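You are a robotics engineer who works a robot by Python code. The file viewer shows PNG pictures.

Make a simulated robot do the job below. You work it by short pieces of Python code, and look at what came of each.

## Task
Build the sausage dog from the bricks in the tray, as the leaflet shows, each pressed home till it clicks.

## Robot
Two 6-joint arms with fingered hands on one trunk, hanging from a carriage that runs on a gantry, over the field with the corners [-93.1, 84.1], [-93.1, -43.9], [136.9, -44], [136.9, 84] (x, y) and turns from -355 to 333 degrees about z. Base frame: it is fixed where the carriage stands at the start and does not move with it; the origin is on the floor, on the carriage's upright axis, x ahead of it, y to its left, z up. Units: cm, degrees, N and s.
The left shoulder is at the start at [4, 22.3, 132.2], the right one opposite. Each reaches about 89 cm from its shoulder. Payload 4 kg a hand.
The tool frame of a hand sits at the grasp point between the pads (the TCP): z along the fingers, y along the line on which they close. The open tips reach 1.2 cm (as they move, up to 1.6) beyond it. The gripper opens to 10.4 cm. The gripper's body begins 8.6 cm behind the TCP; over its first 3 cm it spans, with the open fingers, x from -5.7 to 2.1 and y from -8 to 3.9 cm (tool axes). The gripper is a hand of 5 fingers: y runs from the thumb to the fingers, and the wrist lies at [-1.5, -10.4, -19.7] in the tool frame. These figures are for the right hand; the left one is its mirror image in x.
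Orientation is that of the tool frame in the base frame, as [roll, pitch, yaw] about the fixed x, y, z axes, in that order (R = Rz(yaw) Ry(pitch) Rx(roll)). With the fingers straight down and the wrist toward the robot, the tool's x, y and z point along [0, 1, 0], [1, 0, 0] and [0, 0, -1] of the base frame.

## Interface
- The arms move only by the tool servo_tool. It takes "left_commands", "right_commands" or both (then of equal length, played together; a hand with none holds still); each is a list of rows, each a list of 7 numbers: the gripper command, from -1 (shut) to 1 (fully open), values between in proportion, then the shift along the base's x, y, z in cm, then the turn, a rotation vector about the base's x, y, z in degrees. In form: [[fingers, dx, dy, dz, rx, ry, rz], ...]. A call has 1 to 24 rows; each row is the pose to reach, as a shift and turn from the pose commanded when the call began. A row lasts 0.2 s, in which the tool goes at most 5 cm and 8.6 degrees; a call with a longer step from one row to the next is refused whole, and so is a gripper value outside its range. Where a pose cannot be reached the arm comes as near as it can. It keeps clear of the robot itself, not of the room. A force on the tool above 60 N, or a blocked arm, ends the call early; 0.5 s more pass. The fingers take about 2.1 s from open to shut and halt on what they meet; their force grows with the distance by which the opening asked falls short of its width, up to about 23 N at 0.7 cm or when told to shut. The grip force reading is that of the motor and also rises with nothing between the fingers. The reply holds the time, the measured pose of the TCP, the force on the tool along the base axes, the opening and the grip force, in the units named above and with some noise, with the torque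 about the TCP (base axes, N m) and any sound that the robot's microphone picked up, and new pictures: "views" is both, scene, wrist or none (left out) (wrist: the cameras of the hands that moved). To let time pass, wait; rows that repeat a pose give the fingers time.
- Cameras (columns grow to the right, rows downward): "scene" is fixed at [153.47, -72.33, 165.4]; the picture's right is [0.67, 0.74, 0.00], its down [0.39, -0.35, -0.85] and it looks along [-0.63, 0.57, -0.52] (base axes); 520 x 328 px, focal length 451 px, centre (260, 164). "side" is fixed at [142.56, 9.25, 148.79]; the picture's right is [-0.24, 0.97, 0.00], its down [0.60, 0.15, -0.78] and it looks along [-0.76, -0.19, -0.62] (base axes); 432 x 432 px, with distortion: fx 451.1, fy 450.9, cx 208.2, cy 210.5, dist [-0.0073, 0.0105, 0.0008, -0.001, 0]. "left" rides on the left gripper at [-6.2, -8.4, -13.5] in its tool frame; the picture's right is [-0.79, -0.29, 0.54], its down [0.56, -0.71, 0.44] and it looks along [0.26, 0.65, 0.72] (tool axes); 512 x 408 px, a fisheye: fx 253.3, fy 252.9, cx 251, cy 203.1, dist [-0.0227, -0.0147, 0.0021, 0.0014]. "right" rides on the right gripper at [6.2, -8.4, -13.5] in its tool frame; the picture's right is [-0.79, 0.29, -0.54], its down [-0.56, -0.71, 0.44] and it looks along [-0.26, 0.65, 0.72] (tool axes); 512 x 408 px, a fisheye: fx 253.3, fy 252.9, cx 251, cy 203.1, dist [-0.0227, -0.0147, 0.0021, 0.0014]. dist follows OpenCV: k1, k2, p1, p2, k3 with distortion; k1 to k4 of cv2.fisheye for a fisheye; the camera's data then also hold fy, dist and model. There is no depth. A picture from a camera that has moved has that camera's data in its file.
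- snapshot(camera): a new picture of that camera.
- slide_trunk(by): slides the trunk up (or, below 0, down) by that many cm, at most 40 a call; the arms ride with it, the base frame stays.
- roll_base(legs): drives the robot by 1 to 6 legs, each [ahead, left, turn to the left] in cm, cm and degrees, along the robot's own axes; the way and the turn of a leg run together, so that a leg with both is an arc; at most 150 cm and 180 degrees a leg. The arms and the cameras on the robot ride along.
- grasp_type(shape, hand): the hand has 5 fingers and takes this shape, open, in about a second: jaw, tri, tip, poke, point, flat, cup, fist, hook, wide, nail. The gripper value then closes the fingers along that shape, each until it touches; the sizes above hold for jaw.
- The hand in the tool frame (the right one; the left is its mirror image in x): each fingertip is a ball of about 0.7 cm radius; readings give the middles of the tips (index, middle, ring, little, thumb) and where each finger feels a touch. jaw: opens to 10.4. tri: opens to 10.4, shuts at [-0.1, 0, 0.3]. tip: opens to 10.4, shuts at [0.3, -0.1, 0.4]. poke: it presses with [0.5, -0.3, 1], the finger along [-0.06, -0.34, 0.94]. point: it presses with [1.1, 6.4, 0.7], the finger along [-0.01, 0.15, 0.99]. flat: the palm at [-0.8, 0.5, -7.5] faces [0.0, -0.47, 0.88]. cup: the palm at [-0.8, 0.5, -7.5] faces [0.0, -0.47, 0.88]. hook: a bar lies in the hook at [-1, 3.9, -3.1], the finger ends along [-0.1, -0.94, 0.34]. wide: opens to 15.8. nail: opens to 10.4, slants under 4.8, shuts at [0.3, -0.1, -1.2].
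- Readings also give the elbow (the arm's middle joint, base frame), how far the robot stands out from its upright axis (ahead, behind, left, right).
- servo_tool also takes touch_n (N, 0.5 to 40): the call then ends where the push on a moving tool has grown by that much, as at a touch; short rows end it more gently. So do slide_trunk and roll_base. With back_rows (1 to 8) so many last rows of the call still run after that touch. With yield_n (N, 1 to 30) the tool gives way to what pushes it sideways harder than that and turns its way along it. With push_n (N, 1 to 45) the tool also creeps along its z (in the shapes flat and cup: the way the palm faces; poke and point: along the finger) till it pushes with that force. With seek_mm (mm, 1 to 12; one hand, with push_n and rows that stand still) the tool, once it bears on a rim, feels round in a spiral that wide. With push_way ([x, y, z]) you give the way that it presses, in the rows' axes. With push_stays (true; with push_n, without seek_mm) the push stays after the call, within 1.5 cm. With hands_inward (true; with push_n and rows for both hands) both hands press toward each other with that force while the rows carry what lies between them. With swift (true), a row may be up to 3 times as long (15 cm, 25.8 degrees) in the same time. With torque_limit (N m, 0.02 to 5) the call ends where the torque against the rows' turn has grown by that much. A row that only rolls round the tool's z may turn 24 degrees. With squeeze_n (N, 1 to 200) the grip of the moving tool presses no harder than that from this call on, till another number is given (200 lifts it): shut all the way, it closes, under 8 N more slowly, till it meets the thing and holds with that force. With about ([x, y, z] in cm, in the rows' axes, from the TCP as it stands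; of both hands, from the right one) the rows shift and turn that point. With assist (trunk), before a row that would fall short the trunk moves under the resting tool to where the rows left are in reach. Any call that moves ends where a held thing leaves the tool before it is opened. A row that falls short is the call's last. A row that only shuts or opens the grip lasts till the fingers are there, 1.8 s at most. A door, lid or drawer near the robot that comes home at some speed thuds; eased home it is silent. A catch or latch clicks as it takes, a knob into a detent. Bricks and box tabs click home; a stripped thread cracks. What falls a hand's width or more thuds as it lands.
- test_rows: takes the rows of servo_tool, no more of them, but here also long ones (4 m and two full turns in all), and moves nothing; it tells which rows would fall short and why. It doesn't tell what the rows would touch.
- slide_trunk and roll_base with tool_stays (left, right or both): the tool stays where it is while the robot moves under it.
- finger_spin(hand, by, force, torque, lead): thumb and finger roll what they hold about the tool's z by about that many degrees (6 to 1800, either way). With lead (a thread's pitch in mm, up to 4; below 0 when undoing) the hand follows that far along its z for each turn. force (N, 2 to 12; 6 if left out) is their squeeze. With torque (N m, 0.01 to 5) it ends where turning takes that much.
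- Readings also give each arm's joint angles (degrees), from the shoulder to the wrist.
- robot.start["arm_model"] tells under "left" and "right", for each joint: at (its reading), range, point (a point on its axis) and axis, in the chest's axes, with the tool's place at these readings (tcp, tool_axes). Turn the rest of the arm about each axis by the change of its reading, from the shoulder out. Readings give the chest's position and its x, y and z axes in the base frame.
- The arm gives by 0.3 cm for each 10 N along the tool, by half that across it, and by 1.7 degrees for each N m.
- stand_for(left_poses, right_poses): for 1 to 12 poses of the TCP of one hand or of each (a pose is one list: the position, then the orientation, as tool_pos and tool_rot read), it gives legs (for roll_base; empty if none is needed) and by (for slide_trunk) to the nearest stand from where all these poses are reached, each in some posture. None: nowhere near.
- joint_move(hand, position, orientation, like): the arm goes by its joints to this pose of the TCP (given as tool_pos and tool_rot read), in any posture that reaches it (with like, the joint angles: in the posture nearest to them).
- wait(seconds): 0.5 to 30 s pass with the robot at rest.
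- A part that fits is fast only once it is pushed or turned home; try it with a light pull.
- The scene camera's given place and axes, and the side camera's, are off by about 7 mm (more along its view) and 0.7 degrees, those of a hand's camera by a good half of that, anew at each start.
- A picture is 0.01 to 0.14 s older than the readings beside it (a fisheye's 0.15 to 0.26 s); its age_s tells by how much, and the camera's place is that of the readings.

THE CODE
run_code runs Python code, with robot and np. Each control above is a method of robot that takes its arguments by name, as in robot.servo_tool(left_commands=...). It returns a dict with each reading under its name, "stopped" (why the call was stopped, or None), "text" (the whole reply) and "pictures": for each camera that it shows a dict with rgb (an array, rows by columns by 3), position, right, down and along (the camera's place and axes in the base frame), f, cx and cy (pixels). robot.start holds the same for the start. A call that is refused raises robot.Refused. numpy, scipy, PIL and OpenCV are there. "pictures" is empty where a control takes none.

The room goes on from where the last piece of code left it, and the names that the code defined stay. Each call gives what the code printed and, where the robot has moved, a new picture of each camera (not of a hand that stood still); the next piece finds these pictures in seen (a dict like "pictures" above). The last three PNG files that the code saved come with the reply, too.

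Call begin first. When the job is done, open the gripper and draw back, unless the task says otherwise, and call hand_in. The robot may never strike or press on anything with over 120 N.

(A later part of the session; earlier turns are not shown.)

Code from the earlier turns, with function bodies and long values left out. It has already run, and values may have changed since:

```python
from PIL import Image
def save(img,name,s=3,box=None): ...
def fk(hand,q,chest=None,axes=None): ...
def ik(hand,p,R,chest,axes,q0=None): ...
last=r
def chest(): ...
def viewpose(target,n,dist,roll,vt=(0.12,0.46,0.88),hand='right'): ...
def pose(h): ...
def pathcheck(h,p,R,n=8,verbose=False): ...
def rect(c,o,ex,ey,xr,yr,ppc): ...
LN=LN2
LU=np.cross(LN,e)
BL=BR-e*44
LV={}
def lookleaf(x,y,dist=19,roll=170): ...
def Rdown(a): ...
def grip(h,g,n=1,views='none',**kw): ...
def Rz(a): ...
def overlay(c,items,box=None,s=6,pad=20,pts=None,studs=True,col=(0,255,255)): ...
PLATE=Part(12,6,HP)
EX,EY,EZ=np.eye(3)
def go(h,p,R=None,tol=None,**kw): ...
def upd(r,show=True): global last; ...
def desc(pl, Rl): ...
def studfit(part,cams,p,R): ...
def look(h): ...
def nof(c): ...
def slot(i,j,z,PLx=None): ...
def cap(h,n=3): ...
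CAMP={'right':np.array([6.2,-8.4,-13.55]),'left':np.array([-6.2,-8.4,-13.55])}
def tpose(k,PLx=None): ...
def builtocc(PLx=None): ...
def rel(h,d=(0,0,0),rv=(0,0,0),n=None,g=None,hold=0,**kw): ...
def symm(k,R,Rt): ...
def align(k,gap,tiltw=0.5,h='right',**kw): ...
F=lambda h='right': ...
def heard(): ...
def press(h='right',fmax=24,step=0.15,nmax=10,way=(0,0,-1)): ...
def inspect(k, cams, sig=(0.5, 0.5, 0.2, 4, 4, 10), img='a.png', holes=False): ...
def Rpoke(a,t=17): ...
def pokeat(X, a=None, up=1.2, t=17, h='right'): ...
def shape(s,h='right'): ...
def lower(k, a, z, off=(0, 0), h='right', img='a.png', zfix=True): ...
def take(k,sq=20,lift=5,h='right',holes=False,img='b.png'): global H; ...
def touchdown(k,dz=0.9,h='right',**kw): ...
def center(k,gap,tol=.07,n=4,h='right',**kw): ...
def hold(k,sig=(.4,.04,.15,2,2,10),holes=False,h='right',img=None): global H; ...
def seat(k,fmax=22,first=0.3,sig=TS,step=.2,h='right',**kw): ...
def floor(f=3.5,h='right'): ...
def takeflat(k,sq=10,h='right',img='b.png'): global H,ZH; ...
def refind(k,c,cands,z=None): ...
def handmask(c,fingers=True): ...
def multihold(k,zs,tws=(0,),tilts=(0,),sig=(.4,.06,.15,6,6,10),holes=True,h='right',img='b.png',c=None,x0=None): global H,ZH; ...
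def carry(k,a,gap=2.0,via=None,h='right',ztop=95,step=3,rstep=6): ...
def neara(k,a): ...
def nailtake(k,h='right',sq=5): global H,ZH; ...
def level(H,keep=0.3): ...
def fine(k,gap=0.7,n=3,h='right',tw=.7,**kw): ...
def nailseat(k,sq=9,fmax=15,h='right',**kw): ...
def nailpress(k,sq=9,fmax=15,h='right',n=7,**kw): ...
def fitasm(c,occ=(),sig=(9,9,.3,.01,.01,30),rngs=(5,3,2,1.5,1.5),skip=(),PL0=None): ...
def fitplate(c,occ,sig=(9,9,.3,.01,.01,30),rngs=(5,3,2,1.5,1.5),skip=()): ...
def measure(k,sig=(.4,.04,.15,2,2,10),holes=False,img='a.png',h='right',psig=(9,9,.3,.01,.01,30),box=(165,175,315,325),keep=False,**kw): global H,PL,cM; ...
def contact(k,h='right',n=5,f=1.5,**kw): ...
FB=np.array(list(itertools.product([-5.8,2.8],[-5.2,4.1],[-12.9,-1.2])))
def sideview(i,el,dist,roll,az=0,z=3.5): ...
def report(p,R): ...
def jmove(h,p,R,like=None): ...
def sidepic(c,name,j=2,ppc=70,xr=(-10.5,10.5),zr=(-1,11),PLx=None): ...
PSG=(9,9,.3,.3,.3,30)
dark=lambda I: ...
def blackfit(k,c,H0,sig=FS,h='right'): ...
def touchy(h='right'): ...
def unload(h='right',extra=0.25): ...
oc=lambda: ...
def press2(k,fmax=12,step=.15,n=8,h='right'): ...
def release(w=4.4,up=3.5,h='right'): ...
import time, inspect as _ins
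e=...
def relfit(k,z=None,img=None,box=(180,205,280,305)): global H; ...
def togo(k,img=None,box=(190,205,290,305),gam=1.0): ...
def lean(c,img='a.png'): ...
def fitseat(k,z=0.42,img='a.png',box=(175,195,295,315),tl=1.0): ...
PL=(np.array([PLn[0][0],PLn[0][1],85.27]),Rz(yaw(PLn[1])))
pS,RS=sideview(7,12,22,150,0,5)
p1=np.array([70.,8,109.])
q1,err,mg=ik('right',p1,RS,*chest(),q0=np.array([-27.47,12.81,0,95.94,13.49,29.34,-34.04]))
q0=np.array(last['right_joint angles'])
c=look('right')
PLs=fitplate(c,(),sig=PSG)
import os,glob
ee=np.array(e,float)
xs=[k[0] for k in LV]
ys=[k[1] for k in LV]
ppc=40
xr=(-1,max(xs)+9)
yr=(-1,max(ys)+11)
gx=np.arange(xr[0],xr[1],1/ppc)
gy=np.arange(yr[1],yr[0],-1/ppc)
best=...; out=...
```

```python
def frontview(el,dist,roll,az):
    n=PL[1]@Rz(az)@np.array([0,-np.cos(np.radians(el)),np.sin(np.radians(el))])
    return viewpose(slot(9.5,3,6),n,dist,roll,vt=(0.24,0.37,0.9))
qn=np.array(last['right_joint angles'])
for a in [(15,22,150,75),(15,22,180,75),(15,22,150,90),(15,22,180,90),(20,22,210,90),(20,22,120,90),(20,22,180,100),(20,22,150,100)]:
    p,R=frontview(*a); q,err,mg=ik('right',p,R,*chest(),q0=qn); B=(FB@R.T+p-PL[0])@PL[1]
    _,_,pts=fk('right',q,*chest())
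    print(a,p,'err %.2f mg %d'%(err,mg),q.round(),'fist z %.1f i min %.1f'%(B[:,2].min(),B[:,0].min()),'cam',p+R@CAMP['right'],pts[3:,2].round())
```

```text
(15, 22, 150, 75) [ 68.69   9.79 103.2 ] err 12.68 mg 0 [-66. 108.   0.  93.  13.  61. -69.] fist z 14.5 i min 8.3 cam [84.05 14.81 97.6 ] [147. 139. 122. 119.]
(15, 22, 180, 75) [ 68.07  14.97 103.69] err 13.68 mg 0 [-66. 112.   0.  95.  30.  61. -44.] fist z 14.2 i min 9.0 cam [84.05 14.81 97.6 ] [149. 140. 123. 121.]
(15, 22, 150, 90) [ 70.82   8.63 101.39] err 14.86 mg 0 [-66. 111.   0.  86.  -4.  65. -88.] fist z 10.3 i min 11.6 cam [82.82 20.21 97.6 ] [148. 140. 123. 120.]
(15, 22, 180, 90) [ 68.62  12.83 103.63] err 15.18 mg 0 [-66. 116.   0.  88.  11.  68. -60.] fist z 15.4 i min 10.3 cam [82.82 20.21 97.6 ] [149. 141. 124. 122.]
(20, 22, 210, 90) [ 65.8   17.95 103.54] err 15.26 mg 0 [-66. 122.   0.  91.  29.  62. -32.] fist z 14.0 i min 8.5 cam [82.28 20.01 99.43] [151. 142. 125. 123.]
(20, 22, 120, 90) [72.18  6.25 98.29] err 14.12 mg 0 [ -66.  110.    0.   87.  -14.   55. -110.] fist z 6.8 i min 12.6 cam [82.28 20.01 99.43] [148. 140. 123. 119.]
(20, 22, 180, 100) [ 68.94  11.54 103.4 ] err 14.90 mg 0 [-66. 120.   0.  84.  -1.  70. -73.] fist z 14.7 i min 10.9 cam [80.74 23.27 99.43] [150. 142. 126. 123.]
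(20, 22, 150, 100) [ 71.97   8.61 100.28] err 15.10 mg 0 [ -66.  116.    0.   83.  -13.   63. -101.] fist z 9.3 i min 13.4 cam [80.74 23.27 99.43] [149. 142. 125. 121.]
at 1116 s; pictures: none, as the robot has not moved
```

```python
jmove('right',np.array([69.,14,107.]),Rdown(100),like=[-0.3,28.8,0,117,20,-78,18]); F(); print(last['right_joint angles'])
go('right',np.array([81.,17,100.]),Rpoke(112,10),step=2.5)
go('right',np.array([81.,19,89.5]),Rpoke(125,20),step=2); F()
c=look('right'); print(c['position'])
PLs=fitplate(c,(),sig=PSG)
# flatten about the viewing direction
tgt=slot(8.5,3,5.5,PLs); n=c['position']-tgt; n[2]=0; n/=np.linalg.norm(n); ex=np.cross(EZ,n)
im=rect(c,tgt,ex,EZ,(-11,7),(-8,6),60); Image.fromarray((255*(im/255.)**.75).astype(np.uint8)).save('a.png')
save(overlay(c,builtocc(PLs)[::-1],s=800,pad=60,studs=False),'b.png',1)
```

```text
t 1119.2 pos [69.07, 13.99, 107.02] rot [-180.0, 0.0, -170.1] F [0.6, -0.4, -0.5] T [0.02, 0.02, 0.02] w 0.02 gf 0.0
[-1.0, 29.2, 0.0, 117.3, 20.0, -77.4, 18.7]
   t 1123.5 pos [80.88, 19.35, 89.31] rot [160.1, 0.0, -145.1] F [0.1, 0.0, -1.0] T [-0.03, 0.01, -0.03] w 0.02 gf 0.0
[82.67  5.76 99.31]
plate [57.7  10.76 85.19] 20.4 [0.24] [1006] moved [ 0.02 -0.12 -0.08]
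at 1124 s; pictures: scene, right, side, a.png, b.png
```

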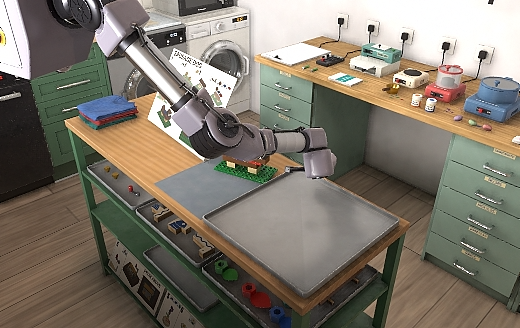

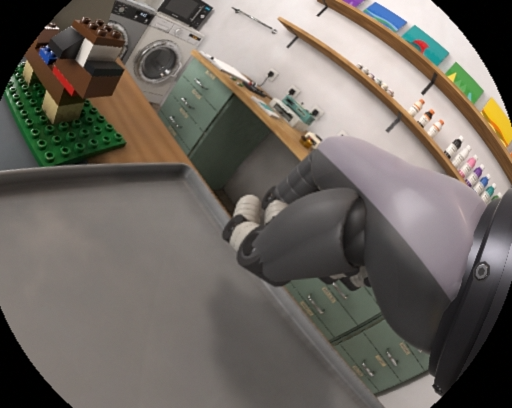

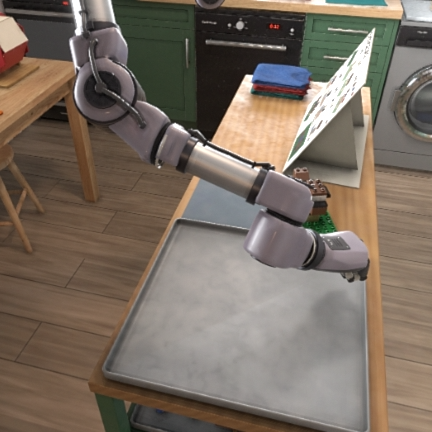

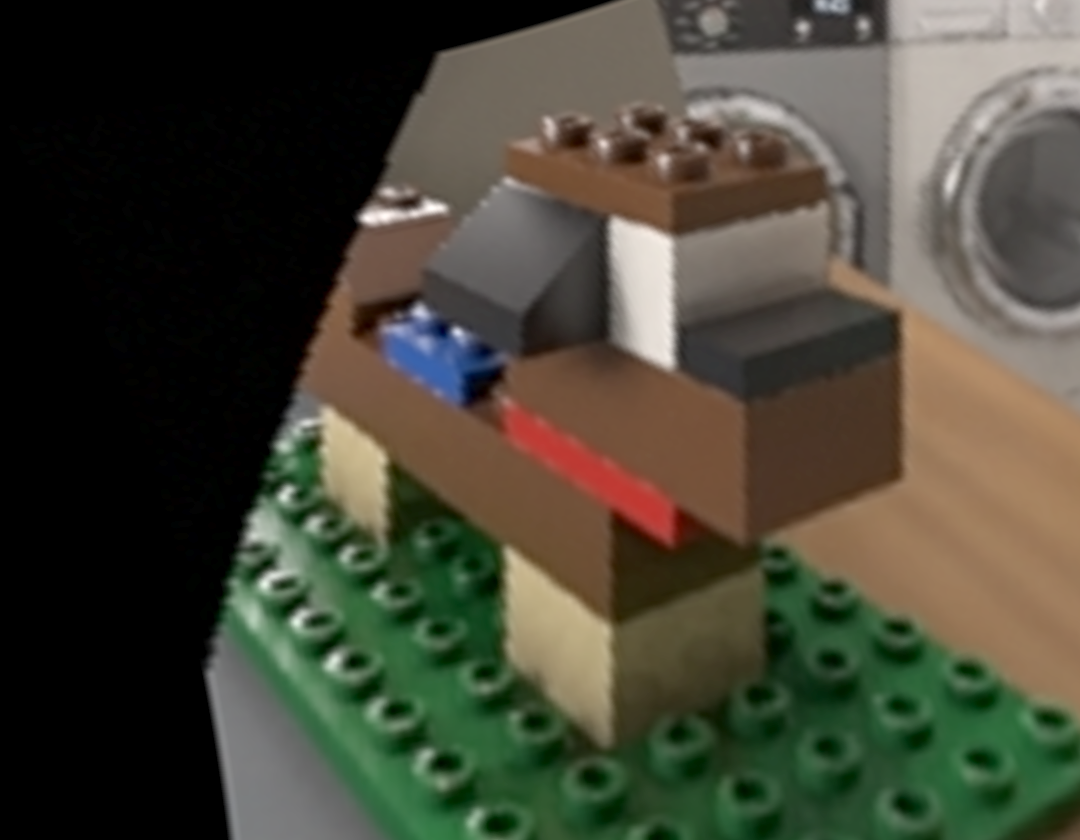

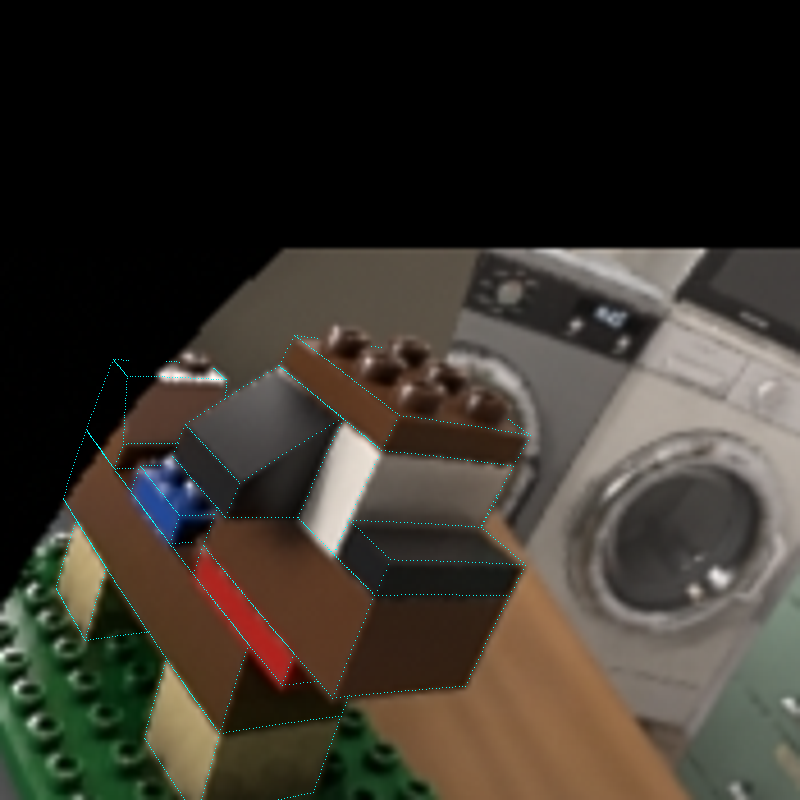

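```python
go('right',np.array([82.,17,106.]),Rdown(105),step=2.5)
shape('jaw'); grip('right',1,2); F()
r=upd(robot.slide_trunk(by=12)); print(r.get('stopped')); F()
upd(robot.wait(seconds=3)); heard()
c=look('right'); PLs=fitplate(c,(),sig=PSG)
save(overlay(c,[(PLATE,*PLs)]+builtocc(PLs),s=700,pad=45,studs=False),'a.png',1)
print(pose('right')[0],pose('left')[0],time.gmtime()[3:5])
```

```text
t 1127.8 pos [82.16, 17.13, 106.15] rot [179.8, 0.0, -164.7] F [-0.1, 0.4, 0.0] T [0.03, 0.0, -0.03] w 10.38 gf 0.0
  >> 1129.4 right hand out of reach, approached as far as the arm can: row 1
None
   t 1129.4 pos [81.99, 17.08, 114.71] rot [179.8, 0.0, -164.7] F [0.4, 0.6, 0.4] T [-0.01, -0.03, 0.02] w 10.38 gf 0.1
plate [57.55 10.93 85.31] 20.23 [0.33] [1170] moved [-0.13  0.04  0.04]
[ 81.99  17.08 114.74] [ -1.05   1.44 135.51] (3, 31)
at 1133 s; pictures: scene, right, left, side, a.png
```

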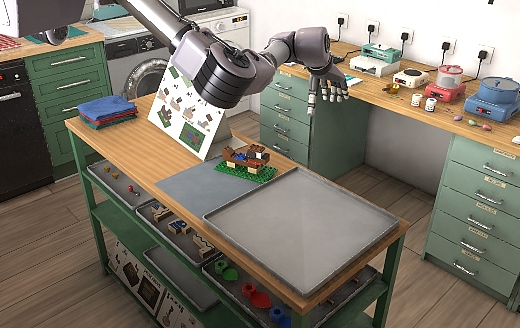

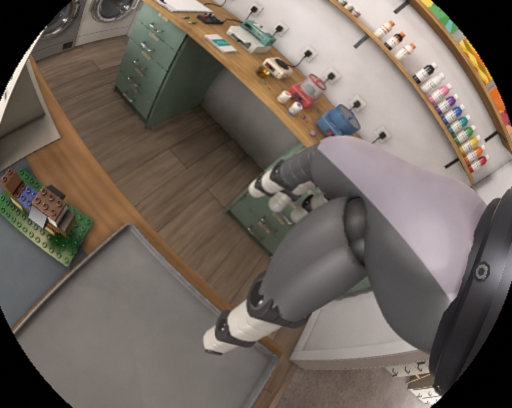

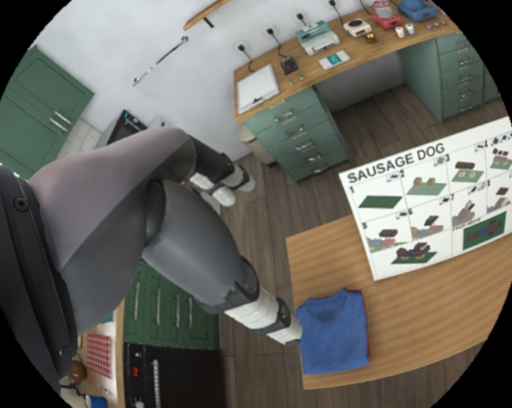

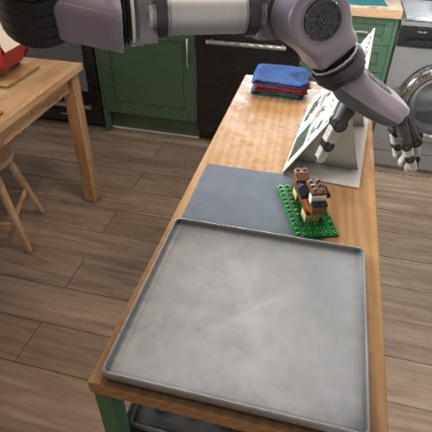

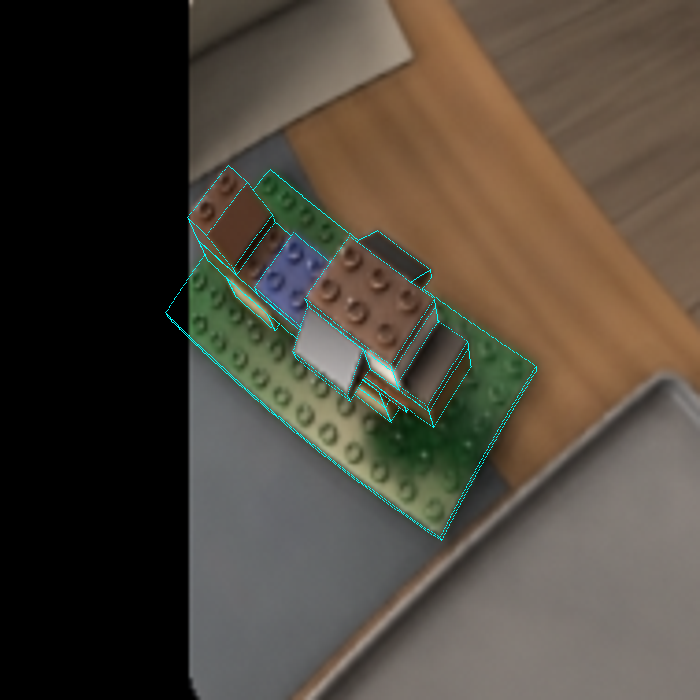

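Request:
hand_in()

```text
Handed in.
```

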